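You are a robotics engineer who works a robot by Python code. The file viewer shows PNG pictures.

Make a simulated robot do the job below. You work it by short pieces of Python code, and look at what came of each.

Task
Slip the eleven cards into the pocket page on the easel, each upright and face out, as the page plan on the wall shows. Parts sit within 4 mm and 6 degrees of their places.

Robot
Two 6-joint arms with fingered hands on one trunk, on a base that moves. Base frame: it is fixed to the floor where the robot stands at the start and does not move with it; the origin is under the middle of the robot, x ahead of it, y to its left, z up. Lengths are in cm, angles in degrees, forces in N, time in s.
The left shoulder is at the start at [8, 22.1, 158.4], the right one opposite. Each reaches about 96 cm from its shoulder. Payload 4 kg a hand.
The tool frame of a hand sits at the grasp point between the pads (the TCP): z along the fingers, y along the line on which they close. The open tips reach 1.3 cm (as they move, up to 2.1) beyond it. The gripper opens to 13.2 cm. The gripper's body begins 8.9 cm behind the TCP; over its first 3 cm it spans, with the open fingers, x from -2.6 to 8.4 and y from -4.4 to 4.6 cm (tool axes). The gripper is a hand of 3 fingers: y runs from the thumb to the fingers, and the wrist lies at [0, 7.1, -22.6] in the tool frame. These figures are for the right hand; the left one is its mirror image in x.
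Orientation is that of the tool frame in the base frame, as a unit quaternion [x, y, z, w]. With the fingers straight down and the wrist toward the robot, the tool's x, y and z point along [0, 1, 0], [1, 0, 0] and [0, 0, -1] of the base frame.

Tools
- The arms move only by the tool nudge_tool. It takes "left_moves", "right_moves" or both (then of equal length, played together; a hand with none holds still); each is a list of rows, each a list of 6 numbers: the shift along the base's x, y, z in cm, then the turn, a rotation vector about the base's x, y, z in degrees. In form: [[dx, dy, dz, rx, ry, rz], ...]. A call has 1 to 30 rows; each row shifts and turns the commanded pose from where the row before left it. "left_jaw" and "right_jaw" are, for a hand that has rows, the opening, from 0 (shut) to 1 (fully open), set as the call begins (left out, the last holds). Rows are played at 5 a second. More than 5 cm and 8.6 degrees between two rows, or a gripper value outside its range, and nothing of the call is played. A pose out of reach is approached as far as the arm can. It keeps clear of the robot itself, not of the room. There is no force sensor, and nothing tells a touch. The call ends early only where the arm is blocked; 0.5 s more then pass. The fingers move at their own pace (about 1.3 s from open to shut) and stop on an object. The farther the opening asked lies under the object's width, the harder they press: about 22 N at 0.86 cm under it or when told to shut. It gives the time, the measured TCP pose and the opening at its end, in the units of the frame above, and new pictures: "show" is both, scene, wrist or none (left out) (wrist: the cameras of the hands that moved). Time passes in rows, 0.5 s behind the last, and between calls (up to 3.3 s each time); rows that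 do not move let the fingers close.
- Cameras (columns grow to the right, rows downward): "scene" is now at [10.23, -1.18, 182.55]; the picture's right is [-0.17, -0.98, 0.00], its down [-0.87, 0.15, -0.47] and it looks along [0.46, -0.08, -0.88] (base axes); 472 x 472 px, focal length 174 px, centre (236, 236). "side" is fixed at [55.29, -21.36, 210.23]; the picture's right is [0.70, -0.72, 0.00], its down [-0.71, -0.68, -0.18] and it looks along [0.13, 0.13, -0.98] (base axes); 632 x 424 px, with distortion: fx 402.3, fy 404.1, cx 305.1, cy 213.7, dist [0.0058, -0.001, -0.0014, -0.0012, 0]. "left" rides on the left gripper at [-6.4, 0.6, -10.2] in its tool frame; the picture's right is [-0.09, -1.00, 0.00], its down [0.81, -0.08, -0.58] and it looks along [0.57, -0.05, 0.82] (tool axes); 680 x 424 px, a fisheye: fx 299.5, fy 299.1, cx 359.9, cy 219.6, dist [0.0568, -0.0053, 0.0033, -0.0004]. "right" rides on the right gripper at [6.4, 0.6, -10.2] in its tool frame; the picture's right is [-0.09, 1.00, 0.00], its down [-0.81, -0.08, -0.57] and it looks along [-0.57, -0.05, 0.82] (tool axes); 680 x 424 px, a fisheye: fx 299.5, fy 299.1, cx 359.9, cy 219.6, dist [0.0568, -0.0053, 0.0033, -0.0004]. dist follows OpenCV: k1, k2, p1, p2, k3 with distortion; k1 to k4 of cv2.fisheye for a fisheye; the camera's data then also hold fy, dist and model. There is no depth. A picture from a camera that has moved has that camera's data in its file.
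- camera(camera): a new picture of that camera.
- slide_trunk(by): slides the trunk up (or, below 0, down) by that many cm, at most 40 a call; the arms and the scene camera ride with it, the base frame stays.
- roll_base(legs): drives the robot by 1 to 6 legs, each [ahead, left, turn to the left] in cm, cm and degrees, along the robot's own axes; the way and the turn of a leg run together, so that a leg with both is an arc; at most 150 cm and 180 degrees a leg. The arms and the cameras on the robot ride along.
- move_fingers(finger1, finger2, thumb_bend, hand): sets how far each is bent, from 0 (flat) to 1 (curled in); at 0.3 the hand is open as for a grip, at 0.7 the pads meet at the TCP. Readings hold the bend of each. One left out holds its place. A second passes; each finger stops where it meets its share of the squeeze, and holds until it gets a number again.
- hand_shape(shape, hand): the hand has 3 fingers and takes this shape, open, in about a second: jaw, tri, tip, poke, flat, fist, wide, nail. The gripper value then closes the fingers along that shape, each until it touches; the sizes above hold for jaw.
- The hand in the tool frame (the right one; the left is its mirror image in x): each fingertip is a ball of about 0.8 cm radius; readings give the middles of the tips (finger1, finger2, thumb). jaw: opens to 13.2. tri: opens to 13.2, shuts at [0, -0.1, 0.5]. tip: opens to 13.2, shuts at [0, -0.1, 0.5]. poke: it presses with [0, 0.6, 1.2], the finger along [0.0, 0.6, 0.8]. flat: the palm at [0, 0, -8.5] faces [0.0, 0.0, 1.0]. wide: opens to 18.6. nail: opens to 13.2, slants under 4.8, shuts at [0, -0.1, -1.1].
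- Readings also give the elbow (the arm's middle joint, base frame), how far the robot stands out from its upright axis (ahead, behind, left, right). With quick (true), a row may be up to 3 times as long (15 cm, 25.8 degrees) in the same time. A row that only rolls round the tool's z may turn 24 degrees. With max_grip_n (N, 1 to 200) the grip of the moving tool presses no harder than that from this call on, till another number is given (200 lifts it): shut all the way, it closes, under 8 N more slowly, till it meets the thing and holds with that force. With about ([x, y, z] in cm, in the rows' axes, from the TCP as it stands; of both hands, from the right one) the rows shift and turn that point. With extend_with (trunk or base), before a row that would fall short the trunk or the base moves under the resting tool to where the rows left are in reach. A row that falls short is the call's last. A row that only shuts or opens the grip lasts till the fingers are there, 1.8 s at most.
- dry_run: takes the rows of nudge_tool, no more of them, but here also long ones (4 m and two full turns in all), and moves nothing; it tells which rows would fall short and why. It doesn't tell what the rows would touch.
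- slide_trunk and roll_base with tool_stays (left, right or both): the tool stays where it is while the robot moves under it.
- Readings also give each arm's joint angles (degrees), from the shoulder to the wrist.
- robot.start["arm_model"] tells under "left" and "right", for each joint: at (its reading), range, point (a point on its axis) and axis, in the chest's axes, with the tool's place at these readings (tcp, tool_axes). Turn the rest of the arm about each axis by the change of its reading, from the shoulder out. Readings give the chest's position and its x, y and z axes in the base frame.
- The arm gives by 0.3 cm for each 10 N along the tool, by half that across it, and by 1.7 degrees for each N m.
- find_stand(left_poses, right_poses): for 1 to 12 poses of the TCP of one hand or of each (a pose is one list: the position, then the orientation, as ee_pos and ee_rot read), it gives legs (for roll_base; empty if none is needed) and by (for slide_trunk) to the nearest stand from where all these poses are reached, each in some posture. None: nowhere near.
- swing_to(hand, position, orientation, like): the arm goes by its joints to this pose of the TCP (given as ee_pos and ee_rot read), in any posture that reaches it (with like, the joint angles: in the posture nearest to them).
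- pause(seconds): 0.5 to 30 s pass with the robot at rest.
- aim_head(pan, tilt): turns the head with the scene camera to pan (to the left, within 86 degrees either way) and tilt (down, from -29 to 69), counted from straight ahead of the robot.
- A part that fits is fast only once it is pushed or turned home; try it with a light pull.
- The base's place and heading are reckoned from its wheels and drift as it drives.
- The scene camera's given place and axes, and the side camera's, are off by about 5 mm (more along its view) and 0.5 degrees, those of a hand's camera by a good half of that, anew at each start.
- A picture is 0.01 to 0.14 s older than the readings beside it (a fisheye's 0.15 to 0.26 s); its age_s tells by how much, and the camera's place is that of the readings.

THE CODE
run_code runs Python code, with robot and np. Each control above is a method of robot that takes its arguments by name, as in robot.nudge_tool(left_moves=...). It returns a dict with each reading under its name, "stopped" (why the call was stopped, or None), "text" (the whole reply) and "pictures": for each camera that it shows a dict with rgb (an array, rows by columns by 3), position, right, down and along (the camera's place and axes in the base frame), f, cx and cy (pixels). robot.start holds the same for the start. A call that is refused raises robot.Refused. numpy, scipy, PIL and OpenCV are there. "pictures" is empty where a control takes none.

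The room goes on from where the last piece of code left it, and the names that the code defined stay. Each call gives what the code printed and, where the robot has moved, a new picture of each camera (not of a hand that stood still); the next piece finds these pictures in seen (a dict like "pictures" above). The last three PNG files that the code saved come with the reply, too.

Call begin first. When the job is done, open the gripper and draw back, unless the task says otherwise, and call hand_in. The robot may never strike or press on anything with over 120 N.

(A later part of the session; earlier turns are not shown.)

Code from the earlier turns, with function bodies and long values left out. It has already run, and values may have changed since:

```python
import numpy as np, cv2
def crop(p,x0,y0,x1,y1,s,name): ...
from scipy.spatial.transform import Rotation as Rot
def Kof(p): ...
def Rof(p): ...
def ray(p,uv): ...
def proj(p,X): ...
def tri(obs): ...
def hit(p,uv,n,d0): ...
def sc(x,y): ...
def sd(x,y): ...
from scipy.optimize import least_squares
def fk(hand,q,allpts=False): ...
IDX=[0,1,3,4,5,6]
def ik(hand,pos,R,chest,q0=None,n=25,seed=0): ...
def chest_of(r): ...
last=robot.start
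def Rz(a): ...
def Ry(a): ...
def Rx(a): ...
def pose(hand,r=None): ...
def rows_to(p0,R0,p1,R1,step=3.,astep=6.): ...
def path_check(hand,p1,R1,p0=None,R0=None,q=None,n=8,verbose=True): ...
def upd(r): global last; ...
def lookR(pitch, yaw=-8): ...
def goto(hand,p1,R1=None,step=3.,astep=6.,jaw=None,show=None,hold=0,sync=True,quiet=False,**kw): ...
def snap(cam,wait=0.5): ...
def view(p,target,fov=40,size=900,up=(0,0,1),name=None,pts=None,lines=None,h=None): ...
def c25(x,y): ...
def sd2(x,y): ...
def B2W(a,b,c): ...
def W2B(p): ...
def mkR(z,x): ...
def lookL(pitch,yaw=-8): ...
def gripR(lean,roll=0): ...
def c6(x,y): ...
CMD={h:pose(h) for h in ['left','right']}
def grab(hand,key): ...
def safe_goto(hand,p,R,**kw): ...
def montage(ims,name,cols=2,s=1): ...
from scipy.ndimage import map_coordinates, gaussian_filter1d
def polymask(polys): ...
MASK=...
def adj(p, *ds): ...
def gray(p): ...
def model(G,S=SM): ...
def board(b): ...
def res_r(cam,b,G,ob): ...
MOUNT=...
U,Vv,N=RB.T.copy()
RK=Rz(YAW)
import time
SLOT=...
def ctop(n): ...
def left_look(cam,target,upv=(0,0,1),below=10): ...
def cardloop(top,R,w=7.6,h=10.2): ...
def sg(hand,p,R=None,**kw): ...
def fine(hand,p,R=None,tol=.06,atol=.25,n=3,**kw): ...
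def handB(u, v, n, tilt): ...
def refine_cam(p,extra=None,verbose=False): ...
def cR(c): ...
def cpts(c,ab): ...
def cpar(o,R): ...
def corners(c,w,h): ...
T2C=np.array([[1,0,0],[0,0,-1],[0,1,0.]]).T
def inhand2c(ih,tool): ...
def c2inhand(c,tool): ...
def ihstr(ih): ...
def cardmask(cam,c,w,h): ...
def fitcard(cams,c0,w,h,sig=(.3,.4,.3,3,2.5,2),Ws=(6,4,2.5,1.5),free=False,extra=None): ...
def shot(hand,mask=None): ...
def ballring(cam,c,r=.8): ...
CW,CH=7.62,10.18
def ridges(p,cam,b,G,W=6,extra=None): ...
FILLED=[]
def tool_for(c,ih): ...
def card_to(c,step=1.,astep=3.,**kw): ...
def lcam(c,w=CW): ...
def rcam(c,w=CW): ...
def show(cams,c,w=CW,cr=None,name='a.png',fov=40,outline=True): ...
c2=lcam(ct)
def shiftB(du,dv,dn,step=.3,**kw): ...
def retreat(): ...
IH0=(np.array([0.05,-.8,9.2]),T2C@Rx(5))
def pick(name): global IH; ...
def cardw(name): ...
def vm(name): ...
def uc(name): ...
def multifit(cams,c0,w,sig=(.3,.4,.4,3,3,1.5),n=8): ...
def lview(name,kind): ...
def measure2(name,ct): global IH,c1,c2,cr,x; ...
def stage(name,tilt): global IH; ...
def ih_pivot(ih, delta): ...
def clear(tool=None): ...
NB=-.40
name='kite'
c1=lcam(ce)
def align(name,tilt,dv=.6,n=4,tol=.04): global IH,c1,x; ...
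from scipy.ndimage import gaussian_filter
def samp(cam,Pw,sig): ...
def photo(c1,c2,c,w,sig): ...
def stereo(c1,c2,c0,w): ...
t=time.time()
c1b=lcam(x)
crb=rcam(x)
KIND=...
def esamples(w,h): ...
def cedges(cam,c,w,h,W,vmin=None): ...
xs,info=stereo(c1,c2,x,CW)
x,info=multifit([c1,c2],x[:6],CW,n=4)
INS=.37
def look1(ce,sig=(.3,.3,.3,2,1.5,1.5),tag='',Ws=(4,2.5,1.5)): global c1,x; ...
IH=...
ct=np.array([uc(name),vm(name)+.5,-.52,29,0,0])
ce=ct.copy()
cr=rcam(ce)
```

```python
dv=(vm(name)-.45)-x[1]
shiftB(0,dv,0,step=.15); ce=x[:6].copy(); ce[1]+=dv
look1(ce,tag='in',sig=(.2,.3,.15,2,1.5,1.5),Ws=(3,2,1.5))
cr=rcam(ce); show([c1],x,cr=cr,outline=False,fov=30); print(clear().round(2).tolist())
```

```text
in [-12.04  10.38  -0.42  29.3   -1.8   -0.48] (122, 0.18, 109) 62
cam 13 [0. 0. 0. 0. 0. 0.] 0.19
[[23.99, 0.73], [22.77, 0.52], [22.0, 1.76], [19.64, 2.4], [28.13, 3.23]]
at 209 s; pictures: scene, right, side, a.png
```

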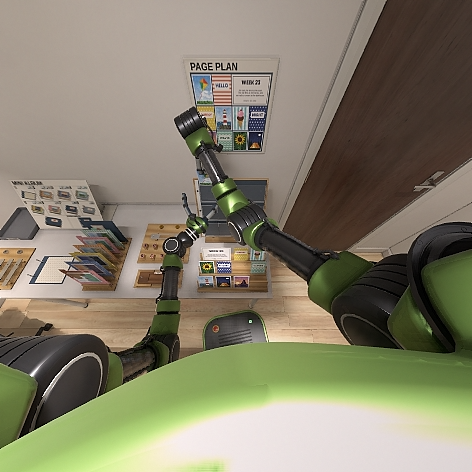

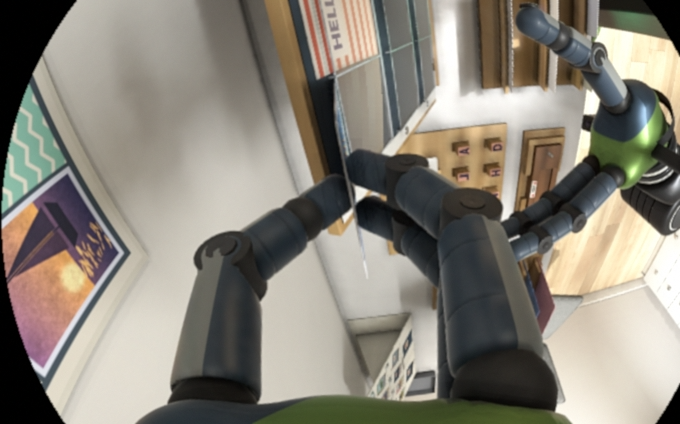

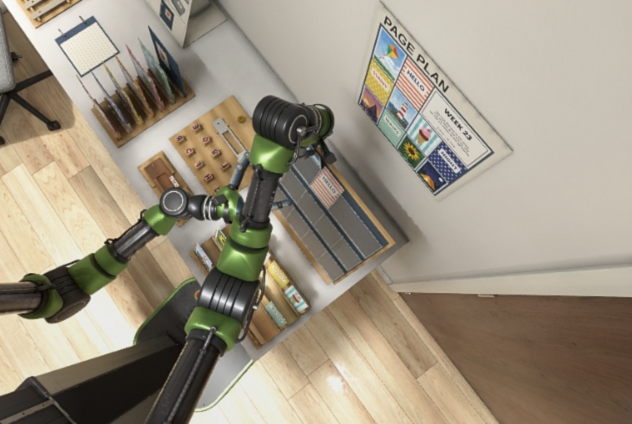

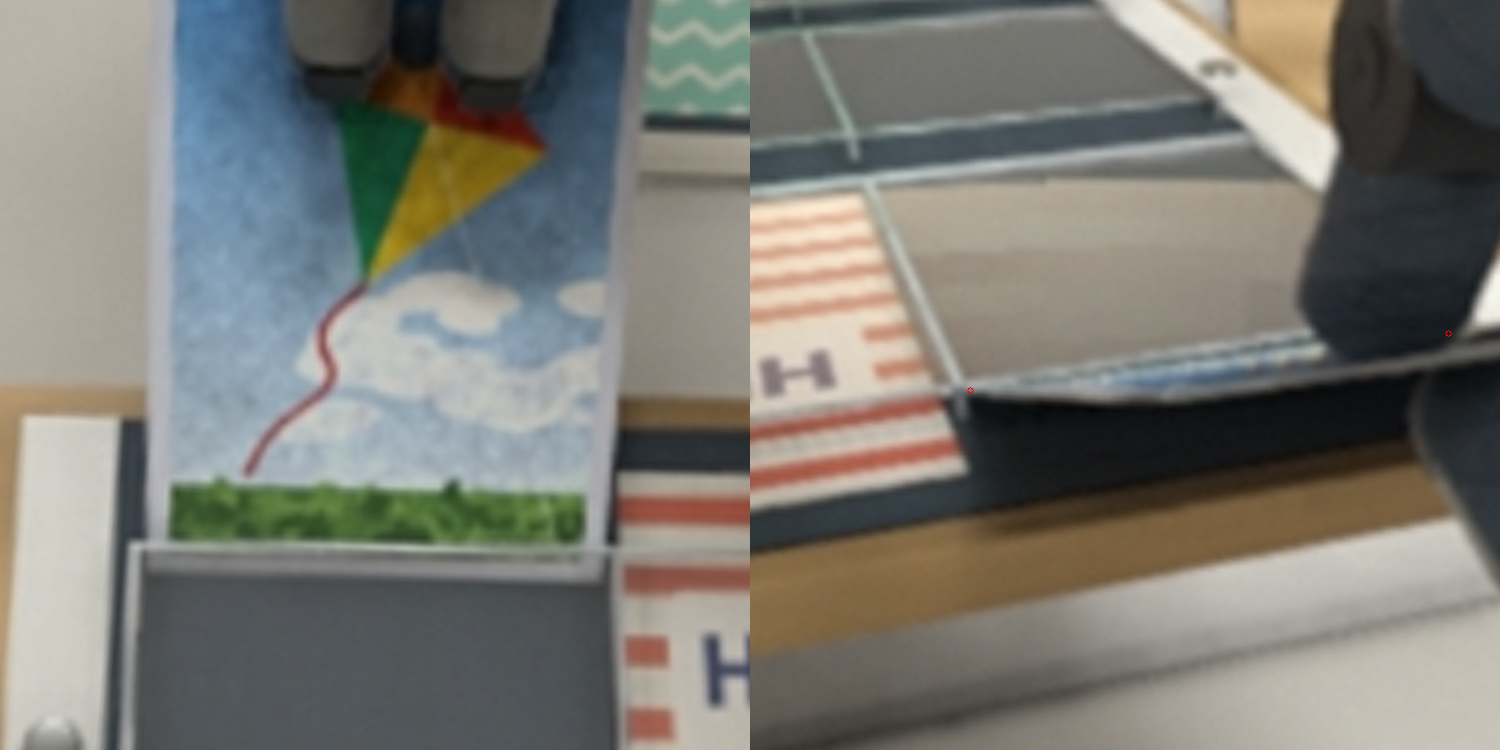

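```python
def pivot_in(tilt_end=20,tool_end=37,d_end=.9,n=4):
    global IH
    xx=x[:6].copy(); xx[2]=NB; xx[4]=0
    c_cmd=inhand2c(IH,CMD['right']); xx[4]=c_cmd[4]
    IHb=c2inhand(xx,CMD['right'])
    tool0=xx[3]-Rot.from_matrix(T2C.T@IHb[1]).as_euler('XYZ',degrees=True)[0]
    dl=(tool_end-tool0)+(xx[3]-tilt_end); rows=[]; cur=CMD['right']
    for s in np.linspace(0,1,n+1)[1:]:
        IH=ih_pivot(IHb,dl*s); c=xx.copy(); c[3]+=(tilt_end-xx[3])*s; c[1]+=(vm(name)-d_end-xx[1])*s; c[5]*=(1-s)
        nxt=tool_for(c,IH); rows+=rows_to(*cur,*nxt,step=.25,astep=1.2); cur=nxt
        if name not in('kite','week','hello') and clear(nxt)[:,1].min()<.2: raise RuntimeError('thumb too near %s'%clear(nxt))
    t=robot.dry_run(right_moves=rows[:30])['text']
    if 'fall short' in t or len(rows)>30: raise RuntimeError(t+str(len(rows)))
    upd(robot.nudge_tool(right_moves=rows)); CMD['right']=cur
    print('delta',round(dl,1),'thumb',clear().round(2).tolist())
    return c
ce=pivot_in()
look1(ce,tag='piv',sig=(.2,.3,.1,2,1.,2),Ws=(4,2.5,1.5)); print(last['right_fingertips'],last['right_joint angles'])
cr=rcam(ce); show([c1],x,cr=cr,outline=False,fov=35)
```

```text
delta 22.3 thumb [[24.68, 0.87], [23.54, 0.39], [22.51, 1.42], [20.06, 1.51], [28.16, 4.23]]
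piv [-11.92  10.    -0.45  20.29   0.12   0.61] (116, 0.13, 116) 62
[[1.25, 0.61, 0.49], [-1.22, 0.67, 0.48], [0.01, -0.8, 0.44]] [-25.1, 45.6, 0.0, 76.9, -31.2, -80.0, -146.3]
cam 15 [-0.03 -0.01 -0.01  0.04 -0.03 -0.01] 0.07
at 213 s; pictures: scene, right, side, a.png
```

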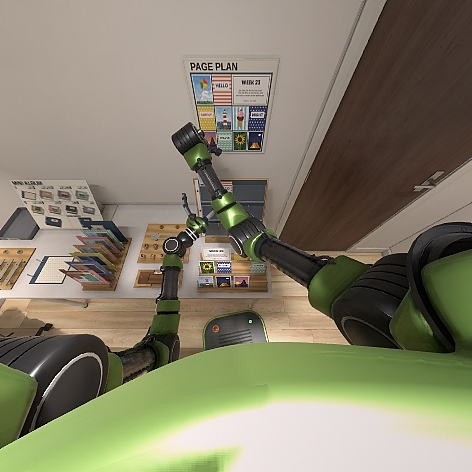

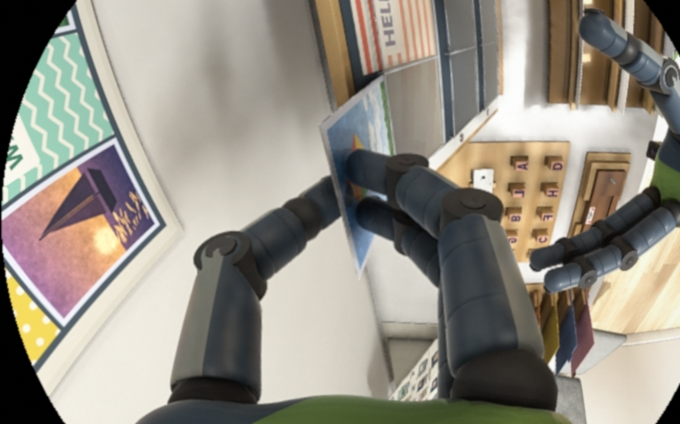

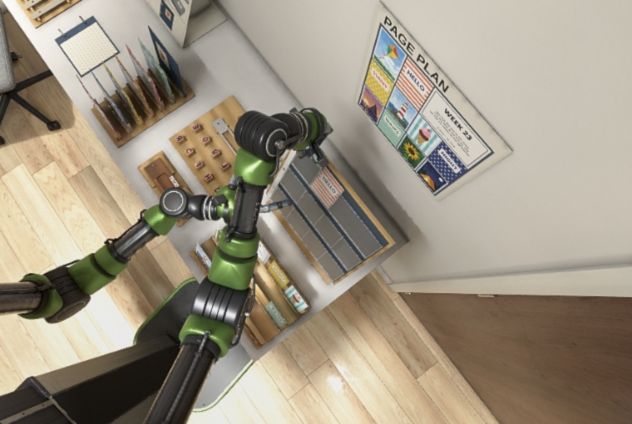

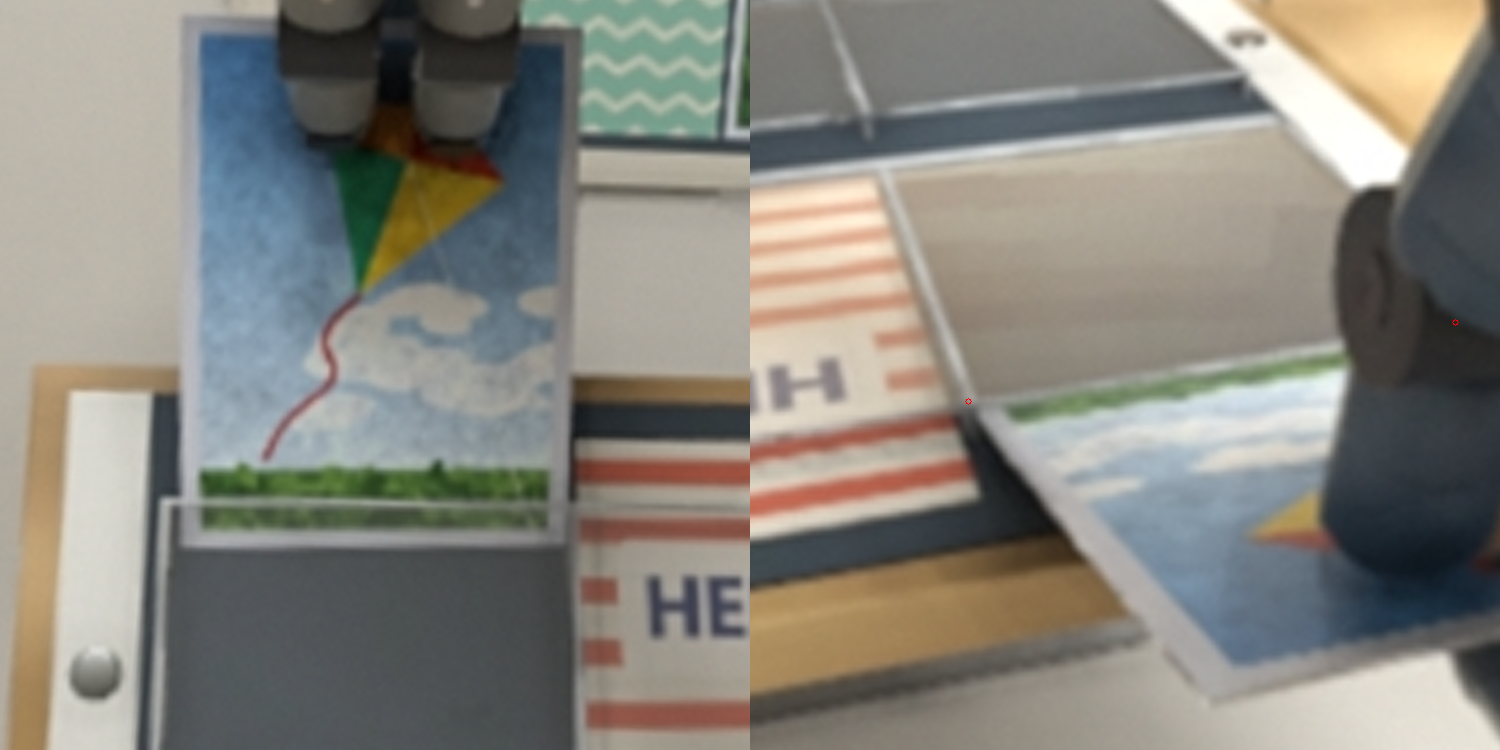

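```python
upd(robot.nudge_tool(right_moves=[[0]*6]*4,right_jaw=0.06)); print(last['right_fingertips'])
ce=x[:6].copy(); ce[1]-=.3; ce[3]-=3
look1(ce,tag='open',sig=(.2,.5,.05,3,1.,2),Ws=(6,4,2.5,1.5))
v1=view(c1,B2W(uc(name),vm(name)+1,0),fov=55,size=750,up=Vv)['ov']
shiftB(0,2.6*np.cos(np.radians(18)),2.6*np.sin(np.radians(18)),step=.3)
ce=np.array([uc(name),vm(name)-8.76,-.38,0,0,0])
look1(ce,tag='home',sig=(.2,.3,.05,.5,.3,1))
v2=view(c1,B2W(uc(name),vm(name)+1,0),fov=55,size=750,up=Vv)['ov']
montage([v1,v2],'a.png')
```

```text
[[1.24, 1.25, 0.62], [-1.24, 1.14, 0.54], [0.02, -1.27, 0.33]]
open [-11.99   9.84  -0.49  12.91   0.7   -1.  ] (39, 0.29, 27) 56
home [-11.97   2.07  -0.45  -0.02   0.05  -0.03] (150, 0.24, 135) 56
at 217 s; pictures: scene, right, side, a.png
```

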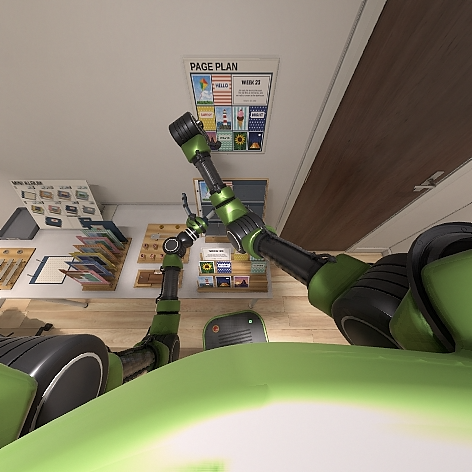

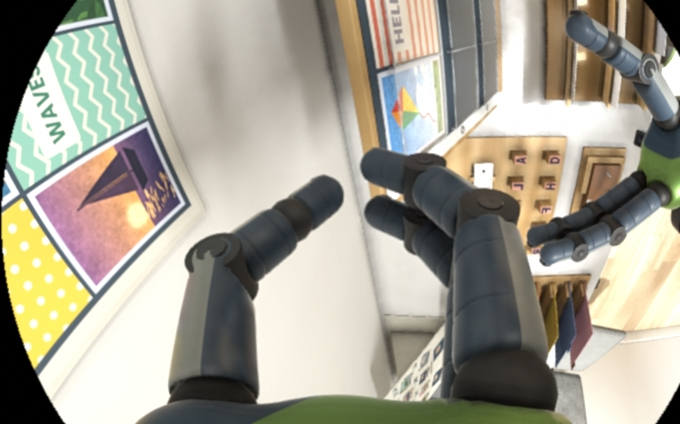

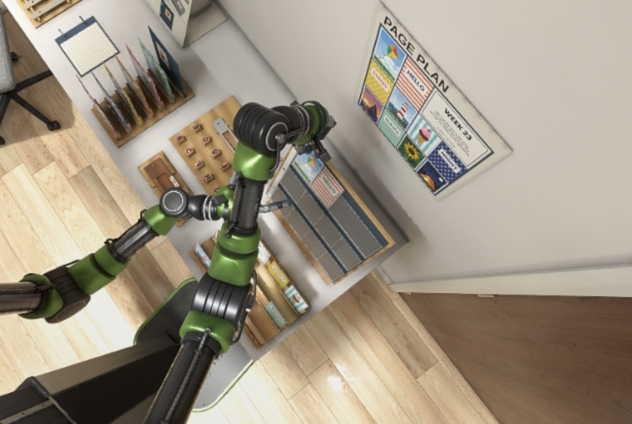

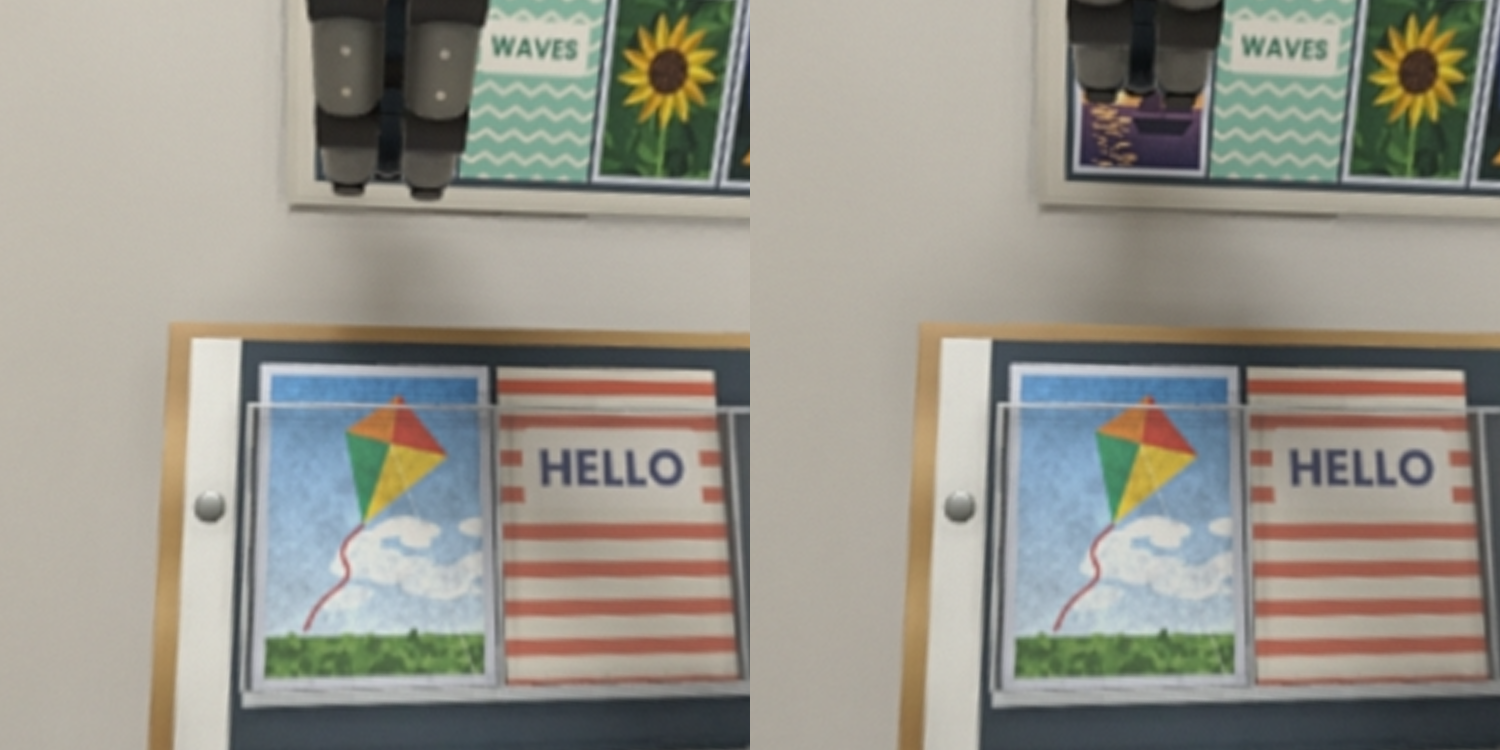

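```python
FILLED.append((-12,1,CW))
def spheres(hand,p,R,q0,open_=None):
    sx=1 if hand=='right' else -1
    yt=7.5 if hand=='left' else .9
    L=[((1.2,yt,.5),1),((-1.2,yt,.5),1),((0,-yt,.4),1),((0,yt*.55+3.3,-3.6),2.3),((0,-yt*.55-3.3,-3.6),1.5),((0,0,-11),4.8),((0,2.8,-16),4.5),((0,7.1,-22.6),7),((6.4*sx,.6,-11.5),3)]
    S=[(p+R@np.array(a),r) for a,r in L]
    sol=ik(hand,p,R,chest_of(last),q0=q0)
    if not sol: return S,None
    q=np.zeros(7); q[IDX]=sol[0]; cp,cR_=chest_of(last); pts=[cp+cR_@a for a in fk(hand,q,True)[2]]
    for s in (.25,.5,.75,1): S.append((pts[5]+(pts[3]-pts[5])*s,5 if s<1 else 7.5))
    return S,sol[0]
def d_rack(S):
    lo=np.array([35,-18,70]); hi=np.array([56.2,19,91.4])
    return min(np.linalg.norm(np.maximum(0,np.maximum(lo-RK.T@c,RK.T@c-hi)))-r for c,r in S)
def d_two(A,B_): return min(np.linalg.norm(a-b)-r-s for a,r in A for b,s in B_)
def lview(name,kind='fro'):
    u_,v_=uc(name),vm(name); row=SLOT[name][1]
    off={1:6,0:9,-1:10}[row]
    if u_<-10: off-=2
    return left_look(B2W(u_-off,{1:8,0:-3,-1:-6}[row],{1:23.5,0:24,-1:24.5}[row]),B2W(u_,v_+2,1))
for nm in ['sail','waves','sunfl','tent','sunny','light','ice','night','week']:
    SL,ql=spheres('left',*lview(nm),[0,-5,0,100,90,-50,0]); o=[]
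    for c,ih in (([uc(nm),vm(nm)+1,1.3,30,0,0],IH0),([uc(nm),vm(nm)-.9,NB,21,0,0],ih_pivot(IH0,23))):
        SR,qr=spheres('right',*tool_for(np.array(c,float),ih),[-15,30,0,80,-15,-80,-150]); o+=[qr.round(0) if qr is not None else None,round(d_two(SL,SR),1)]
    print(nm,None if ql is None else ql.round(0),'rack',round(d_rack(SL),1),*o)
```

```text
sail [  9.  -8.  88.  84. -81. -10.] rack 6.1 [ -29.   28.   80.  -25.  -77. -142.] 8.1 [ -31.   23.   80.  -37.  -63. -133.] 7.3
waves [ -1.  -8.  88.  86. -76. -10.] rack 5.8 [ -22.   21.   92.  -21.  -78. -150.] 8.3 [ -24.   15.   92.  -31.  -62. -142.] 7.7
sunfl [-15.  -9.  89.  88. -61. -10.] rack 5.0 [ -13.   16.  100.  -16.  -78. -158.] 8.3 [ -15.    9.  100.  -24.  -60. -152.] 7.7
tent [-30.  -6.  87.  90. -47.  -9.] rack 5.0 [  -4.   12.  105.  -10.  -78. -167.] 8.3 [  -5.    5.  105.  -15.  -58. -163.] 7.7
sunny [  4.  -4.  83. 100. -73. -27.] rack 8.3 [ -26.   39.   79.  -23.  -85. -148.] 10.9 [ -28.   32.   83.  -32.  -71. -143.] 9.6
light [ -6.  -4.  83. 102. -69. -28.] rack 5.3 [ -19.   32.   91.  -19.  -87. -155.] 11.4 [ -21.   25.   94.  -27.  -72. -151.] 9.9
ice [-19.  -4.  82. 107. -56. -32.] rack 4.0 [ -11.   28.   99.  -14.  -89. -162.] 11.4 [ -13.   20.  102.  -20.  -72. -159.] 9.9
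night [-32.  -1.  79. 113. -44. -37.] rack 4.0 [  -2.   25.  104.   -8.  -90. -170.] 11.4 [  -3.   17.  107.  -12.  -71. -168.] 9.9
week [-30.   2.  93.  94. -36. -13.] rack 13.9 [  -5.   40.   96.  -10.  -97. -169.] 7.3 [  -6.   32.  102.  -14.  -81. -167.] 7.1
at 217 s; pictures: none, as the robot has not moved
```

```python
def entry_tilt():
    for tl in np.arange(28,36,.5):
        if clear(tool_for(np.array([0,0,NB-.1,tl,0,0]),IH))[:,1].min()>=.7: return tl
    return 35
def stage(nm):
    global IH,x,c1,cr,name
    name=nm; w=cardw(name)
    f=np.array(last['right_fingertips']); tw=np.degrees(np.arctan2(f[1,1]-f[0,1],2.35))
    IH=(IH0[0],IH0[1]@Ry(tw*.6)); print('finger twist',round(tw,1))
    ct=np.array([uc(name),vm(name)+1.0,1.3,30,0,0]); p,R=tool_for(ct,IH)
    b=W2B(p); sg('right',B2W(np.clip(b[0],-10,10),min(b[1],13),11),gripR(2)); sg('right',p,R)
    sg('left',*lview(name)); c1=lcam(ct,w)
    x,info=multifit([c1],ct,w,n=6); IH=c2inhand(x[:6],CMD['right'])
    print('staged',x[:6],info,ihstr(IH),last['right_joint angles'])
    cr=rcam(ct); show([c1],x,w,cr=cr,fov=40 if w<10 else 55)
retreat(); pick('sail'); stage('sail')
```

```text
grip [-0.01  0.07 -0.01] [[1.24, 0.7, 0.56], [-1.21, 0.85, 0.48], [0.09, -0.74, 0.42]]
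held [[1.21, 0.65, 0.57], [-1.21, 0.85, 0.48], [0.09, -0.74, 0.42]]
finger twist 4.9
cam 118 [ 0.02 -0.05 -0.01  0.11 -0.02 -0.02] 0.06
staged [-12.13  -9.82   1.79  28.82  -0.38   0.13] (159, 0.11, 154) ('bottom', array([-0.04, -0.35,  9.  ]), 'ang', array([3.82, 2.53, 0.19])) [-29.1, 28.3, 0.0, 81.0, -26.7, -78.5, -139.0]
cam 19 [-0.08 -0.05  0.01  0.02 -0.12 -0.08] 0.09
at 243 s; pictures: scene, right, left, side, a.png
```

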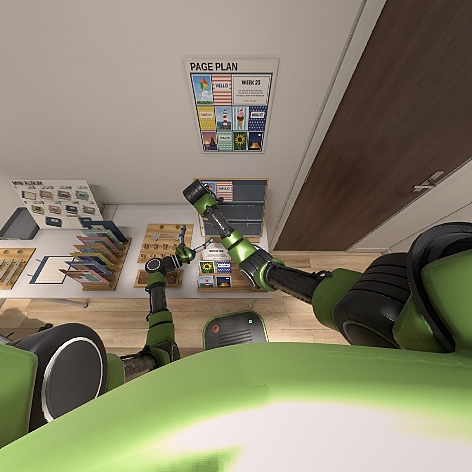

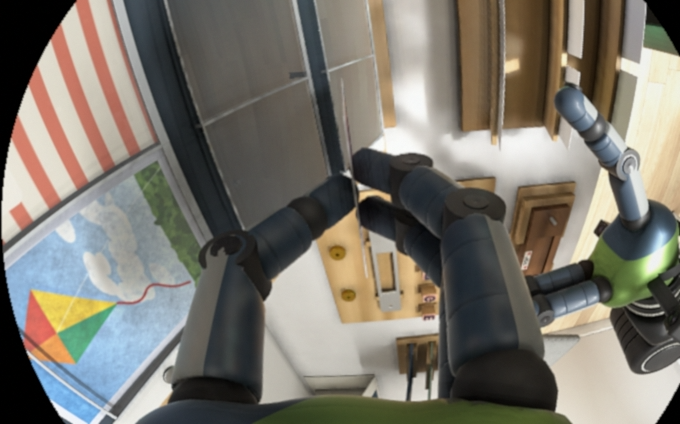

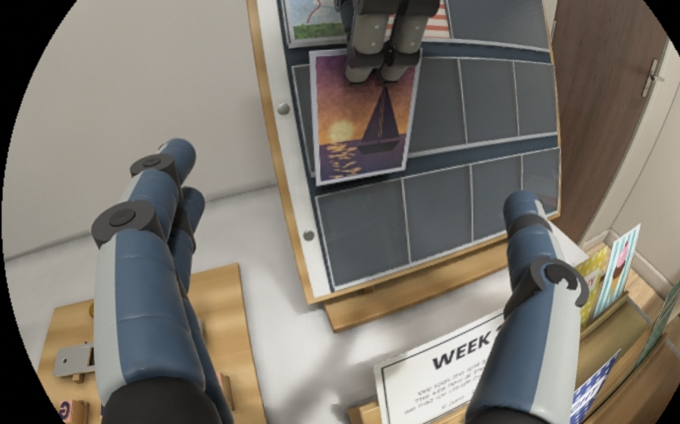

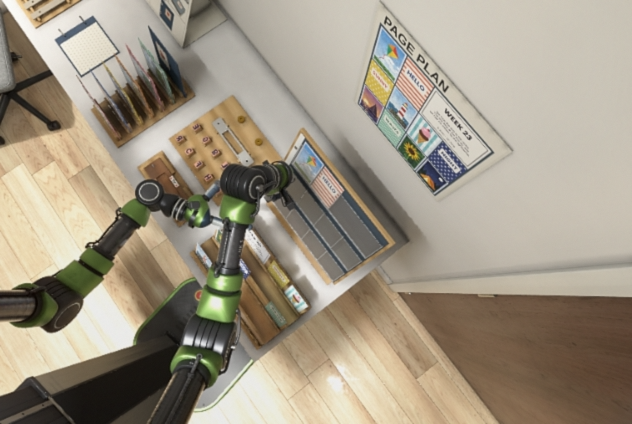

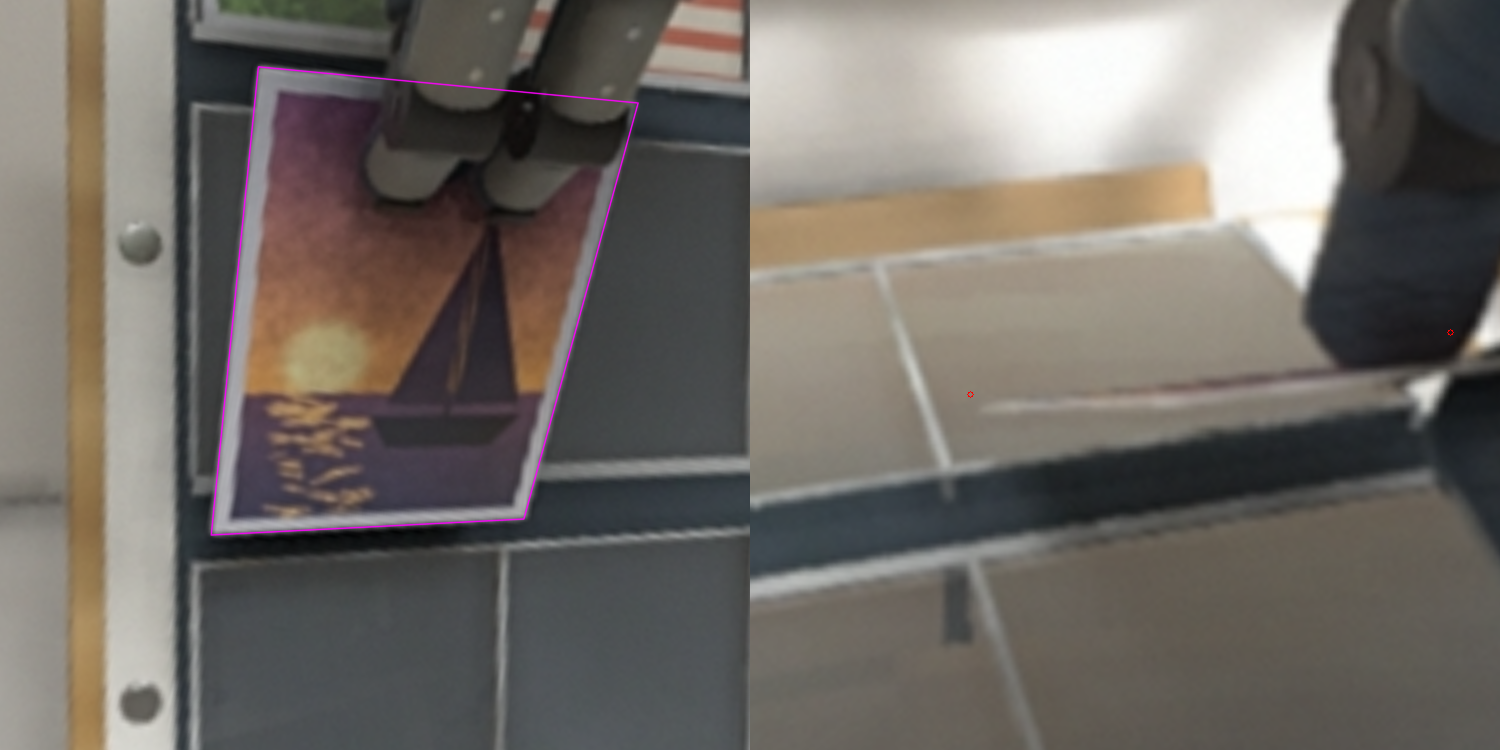

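```python
def hover(nh=.15,n=4):
    global IH,TL
    TL=entry_tilt() if SLOT[name][1]<1 else 14
    for i in range(n):
        ct=np.array([uc(name),vm(name)+.55,nh,TL,0,0]); card_to(ct,step=.3,astep=2)
        look1(ct,tag='hover'); IH=c2inhand(x[:6],CMD['right'])
        if i and abs(x[0]-uc(name))<.08 and abs(x[5])<.6 and abs(x[4])<1.2: break
def touch(nt=-.5):
    ct=np.array([uc(name),vm(name)+.45,nt,TL,0,0]); card_to(ct,step=.2,astep=2)
    ce=ct.copy(); ce[2]=NB; look1(ce,tag='touch'); print('thumb',clear()[:,1].min().round(2))
hover(); touch()
cr=rcam(x); show([c1],x,cr=cr,fov=35)
```

```text
hover [-12.1  -10.16   0.07  31.76   0.01  -1.2 ] (158, 0.09, 157) 124
hover [-11.99 -10.22   0.2   31.04   0.12   0.01] (158, 0.1, 158) 125
touch [-11.98 -10.48  -0.35  29.61   0.13  -0.11] (163, 0.1, 156) 125
thumb 0.57
cam 3 [0. 0. 0. 0. 0. 0.] 0.16
at 248 s; pictures: scene, right, side, a.png
```

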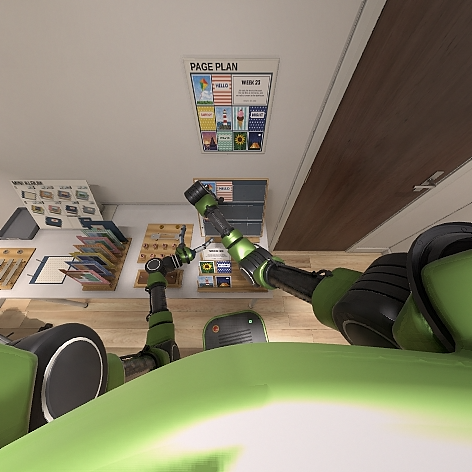

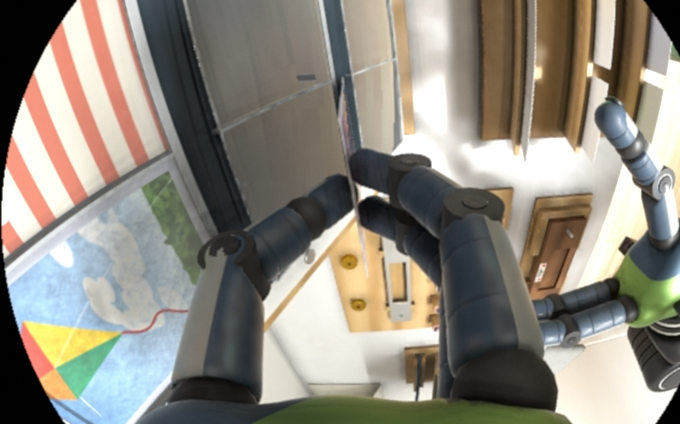

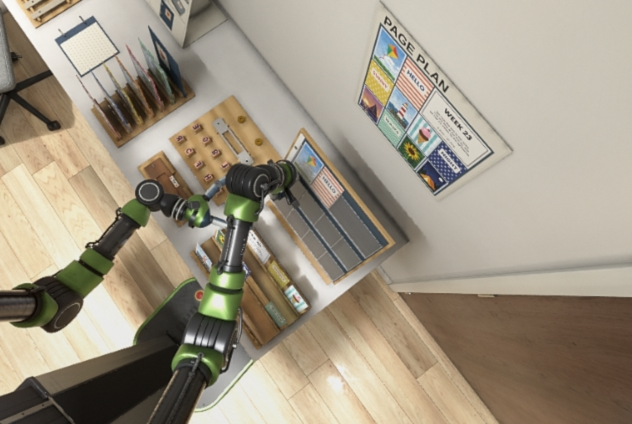

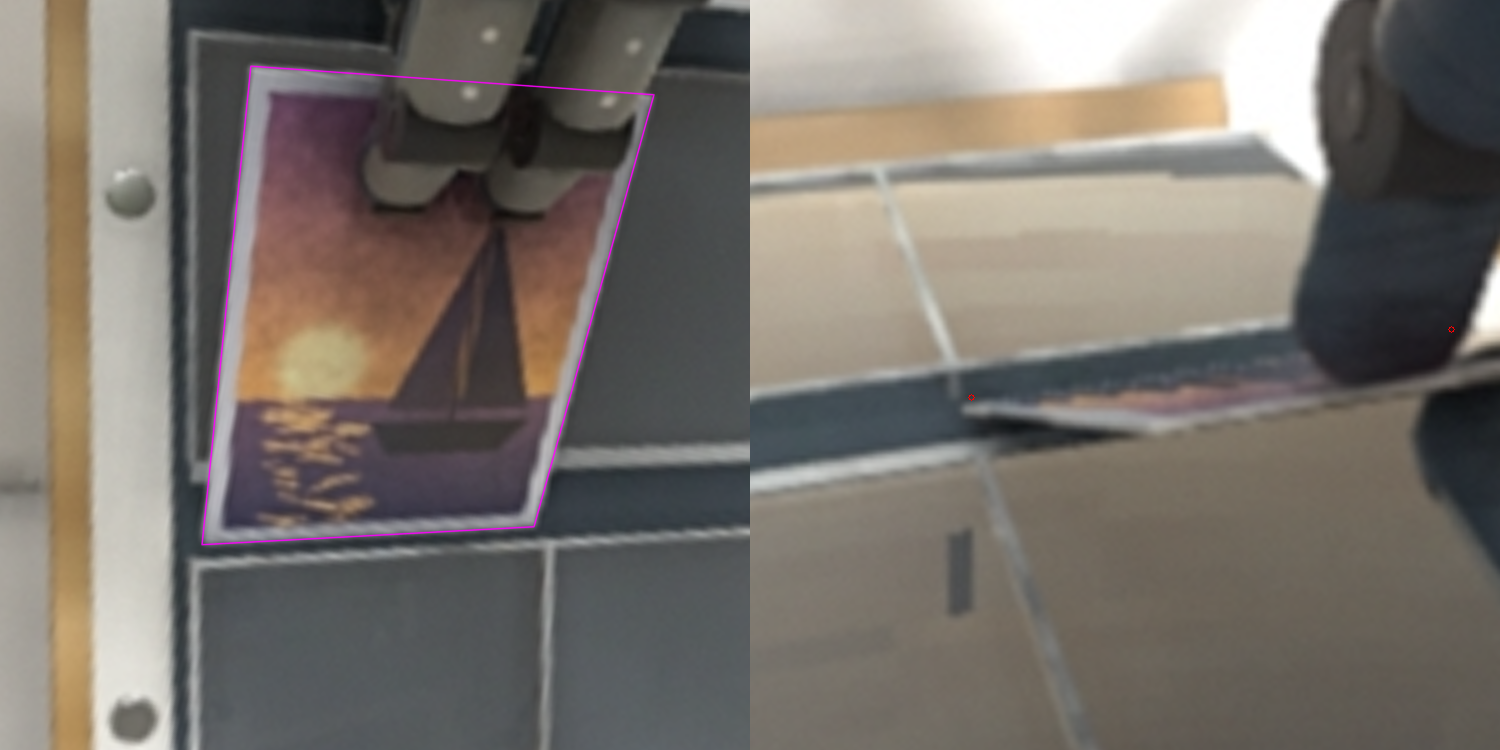

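```python
def enter(d=.45):
    dv=(vm(name)-d)-x[1]; ce=x[:6].copy(); ce[1]+=dv
    shiftB(0,dv,0,step=.15)
    look1(ce,tag='in',sig=(.2,.3,.15,2,1.5,1.5),Ws=(3,2,1.5))
    return abs(x[1]-ce[1])<.22 and abs(x[0]-uc(name))<.16 and abs(x[5])<1.5 and x[2]<-.2
ok=enter(); print(ok); va=view(c1,B2W(x[0],x[1]+2,0),fov=30,size=750,up=Vv)['ov']
if ok:
    ce=pivot_in(21,39,.85)
    look1(ce,tag='piv',sig=(.2,.3,.1,2,1.,2)); print(last['right_fingertips'],W2B(pose('right')[0])-W2B(CMD['right'][0]))
cr=rcam(x); vb=view(c1,B2W(x[0],x[1]+2,0),fov=30,size=750,up=Vv)['ov']; montage([va,vb],'a.png')
```

```text
in [-11.93 -11.34  -0.33  29.08   0.71   0.64] (154, 0.17, 149) 119
True
delta 20.7 thumb [[2.91, 1.15], [1.79, 0.63], [0.72, 1.63], [-1.73, 1.64], [6.26, 4.64]]
piv [-11.93 -11.66  -0.36  21.42   0.24   0.07] (154, 0.11, 152) 116
[[1.21, 0.59, 0.67], [-1.21, 0.85, 0.48], [-0.04, -0.72, 0.53]] [0.09 0.19 0.07]
cam 19 [-0.13 -0.09  0.    0.05 -0.21 -0.01] 0.15
at 254 s; pictures: scene, right, side, a.png
```

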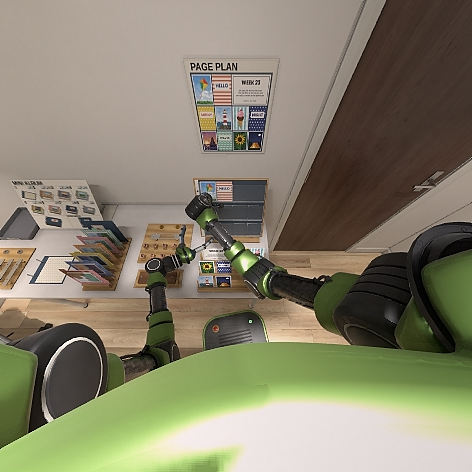

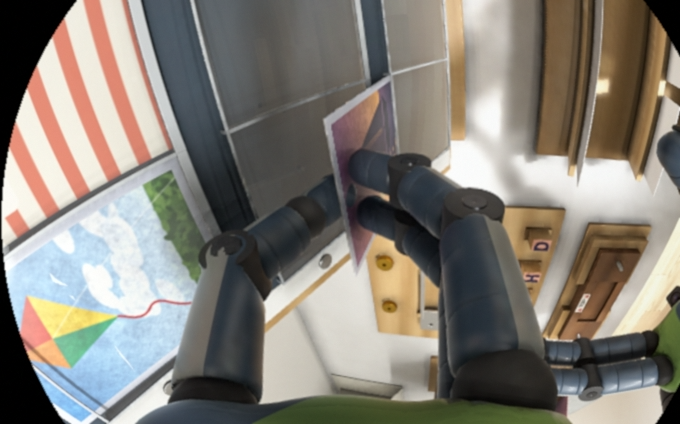

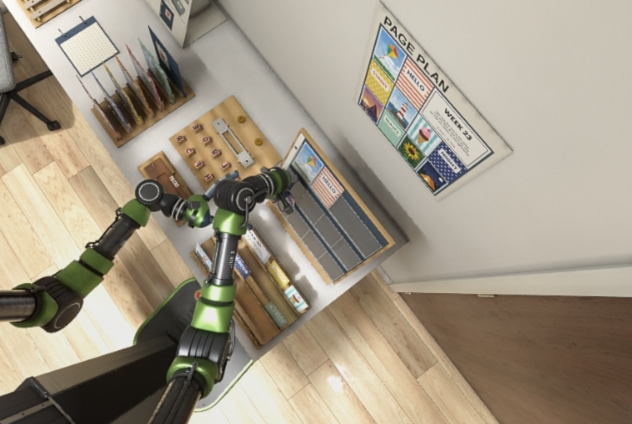

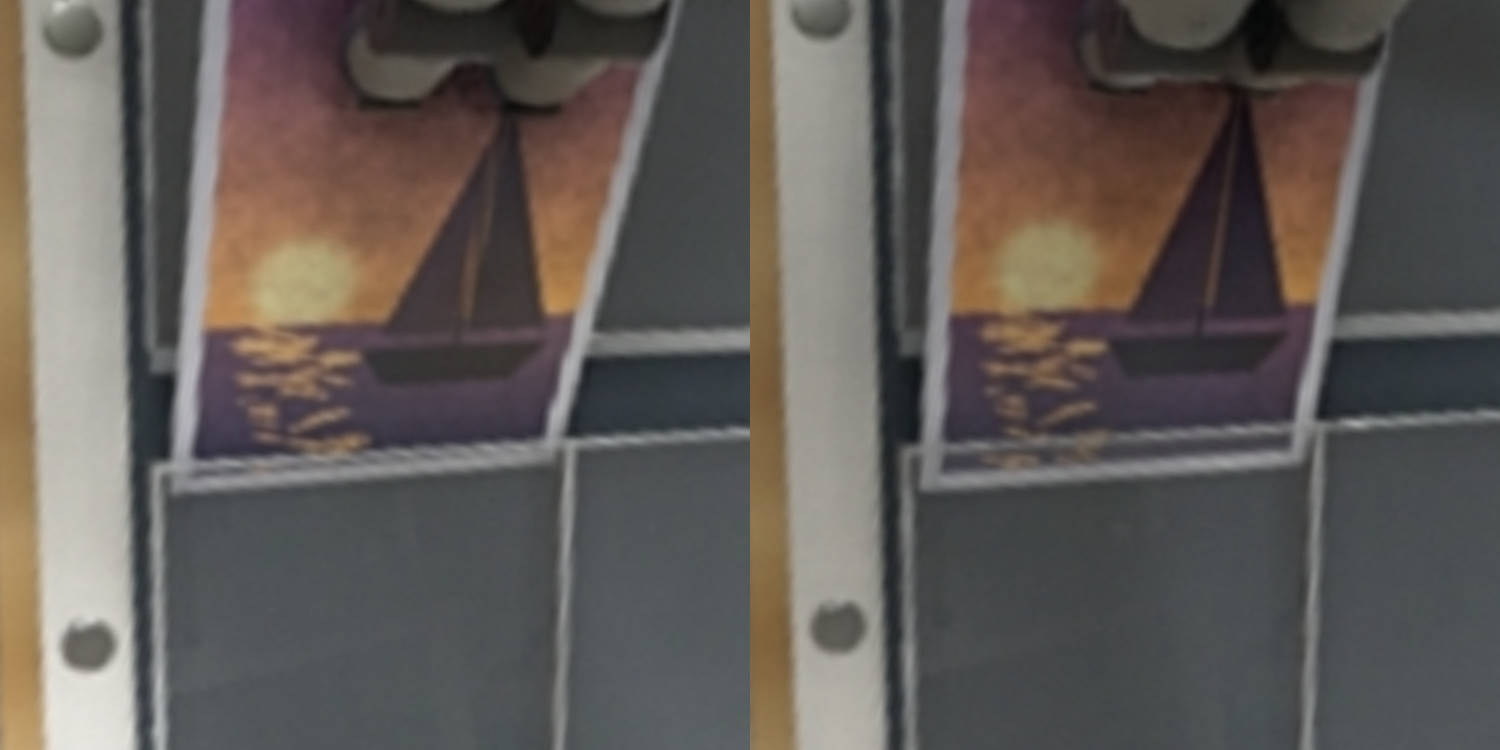

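```python
def release():
    upd(robot.nudge_tool(right_moves=[[0]*6]*4,right_jaw=0.06))
    shiftB(0,2.4*np.cos(np.radians(22)),2.4*np.sin(np.radians(22)),step=.4)
    ce=np.array([uc(name),vm(name)-8.76,-.38,0,0,0])
    w=cardw(name); p=shot('left'); c=refine_cam(p,cardmask(adj(p,MOUNT['left']),ce,w,CH))
    xx,info=fitcard([c],ce,w,CH,sig=(.2,.3,.05,.5,.3,1),Ws=(4,2.5,1.5)); print('home',name,xx[:6]-ce,info)
    view(c,B2W(uc(name),vm(name)-2,0),fov=55,size=750,up=Vv,name='home.png')
    good=info[2]>.55*info[0] and info[2]>45 and abs(xx[1]-ce[1])<.15
    if good: FILLED.append((SLOT[name][0],SLOT[name][1],w))
    return good
print(release())
```

```text
home sail [-0.12  0.03 -0.03  0.5  -0.1   0.12] (161, 0.2, 138)
True
at 258 s; pictures: scene, right, side, home.png
```

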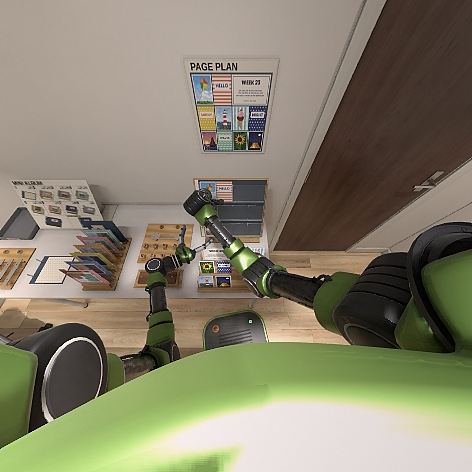

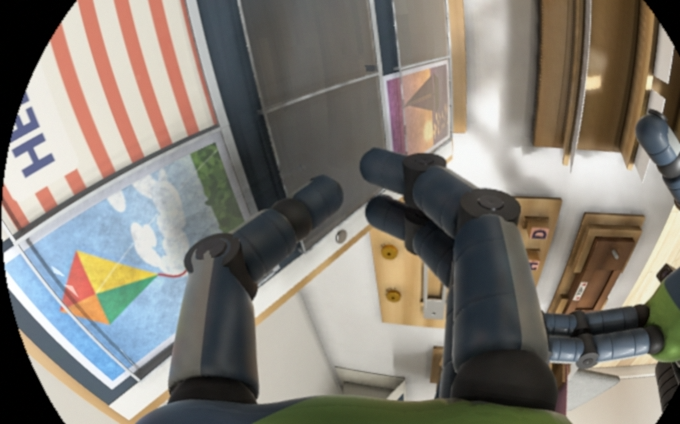

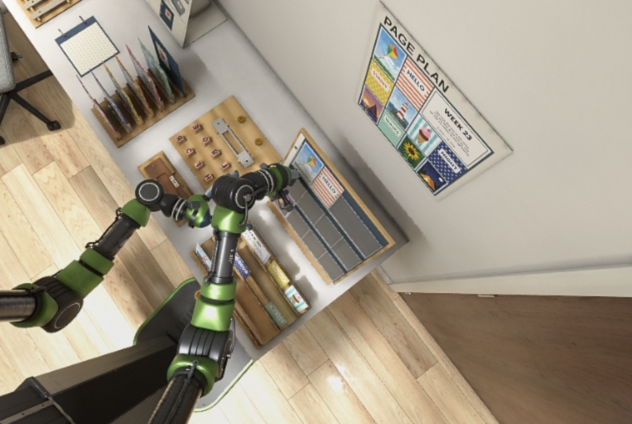

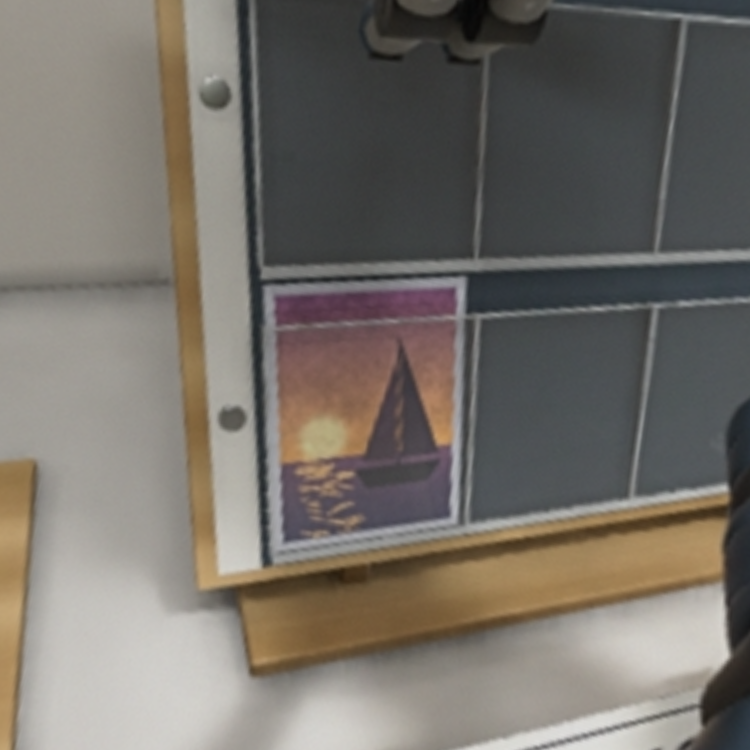

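```python
def fetch(nm):
    global cr
    retreat(); pick(nm); stage(nm)
    _,info=fitcard([c1],x[:6],cardw(nm),CH,Ws=(1.5,))
    if info[2]<45 or info[2]<.7*info[0] or abs(x[2]-1.3)>1.1: print('doubtful fit',info); return
    hover(); touch()
    cr=rcam(x); show([c1],x,cardw(nm),cr=cr,fov=38 if nm!='week' else 55)
fetch('waves')
```

```text
grip [ 0.14  0.07 -0.03] [[1.19, 0.78, 0.5], [-1.2, 0.83, 0.52], [0.05, -0.6, 0.4]]
held [[1.18, 0.66, 0.49], [-1.2, 0.83, 0.52], [0.05, -0.6, 0.4]]
finger twist 4.1
cam 97 [ 0.13  0.    0.12 -0.1   0.   -0.01] 0.06
staged [-3.88 -9.96  1.67 28.83  0.16  1.45] (79, 0.09, 79) ('bottom', array([ 0.19, -0.41,  9.17]), 'ang', array([3.83, 2.64, 1.5 ])) [-21.6, 20.7, 0.0, 92.7, -21.5, -79.0, -147.7]
cam 20 [-0.13 -0.   -0.09  0.07 -0.12 -0.06] 0.04
hover [ -4.3  -10.28   0.3   30.56  -1.78  -1.44] (81, 0.09, 79) 100
hover [ -4.06 -10.26   0.48  29.24   1.04  -0.69] (80, 0.1, 78) 99
hover [ -4.03 -10.24   0.12  30.26   0.1   -0.09] (80, 0.11, 76) 99
touch [ -3.9  -10.64  -0.34  29.17  -0.57   0.46] (81, 0.14, 78) 97
thumb 0.58
cam 11 [0. 0. 0. 0. 0. 0.] 1.03
at 289 s; pictures: scene, right, left, side, a.png
```

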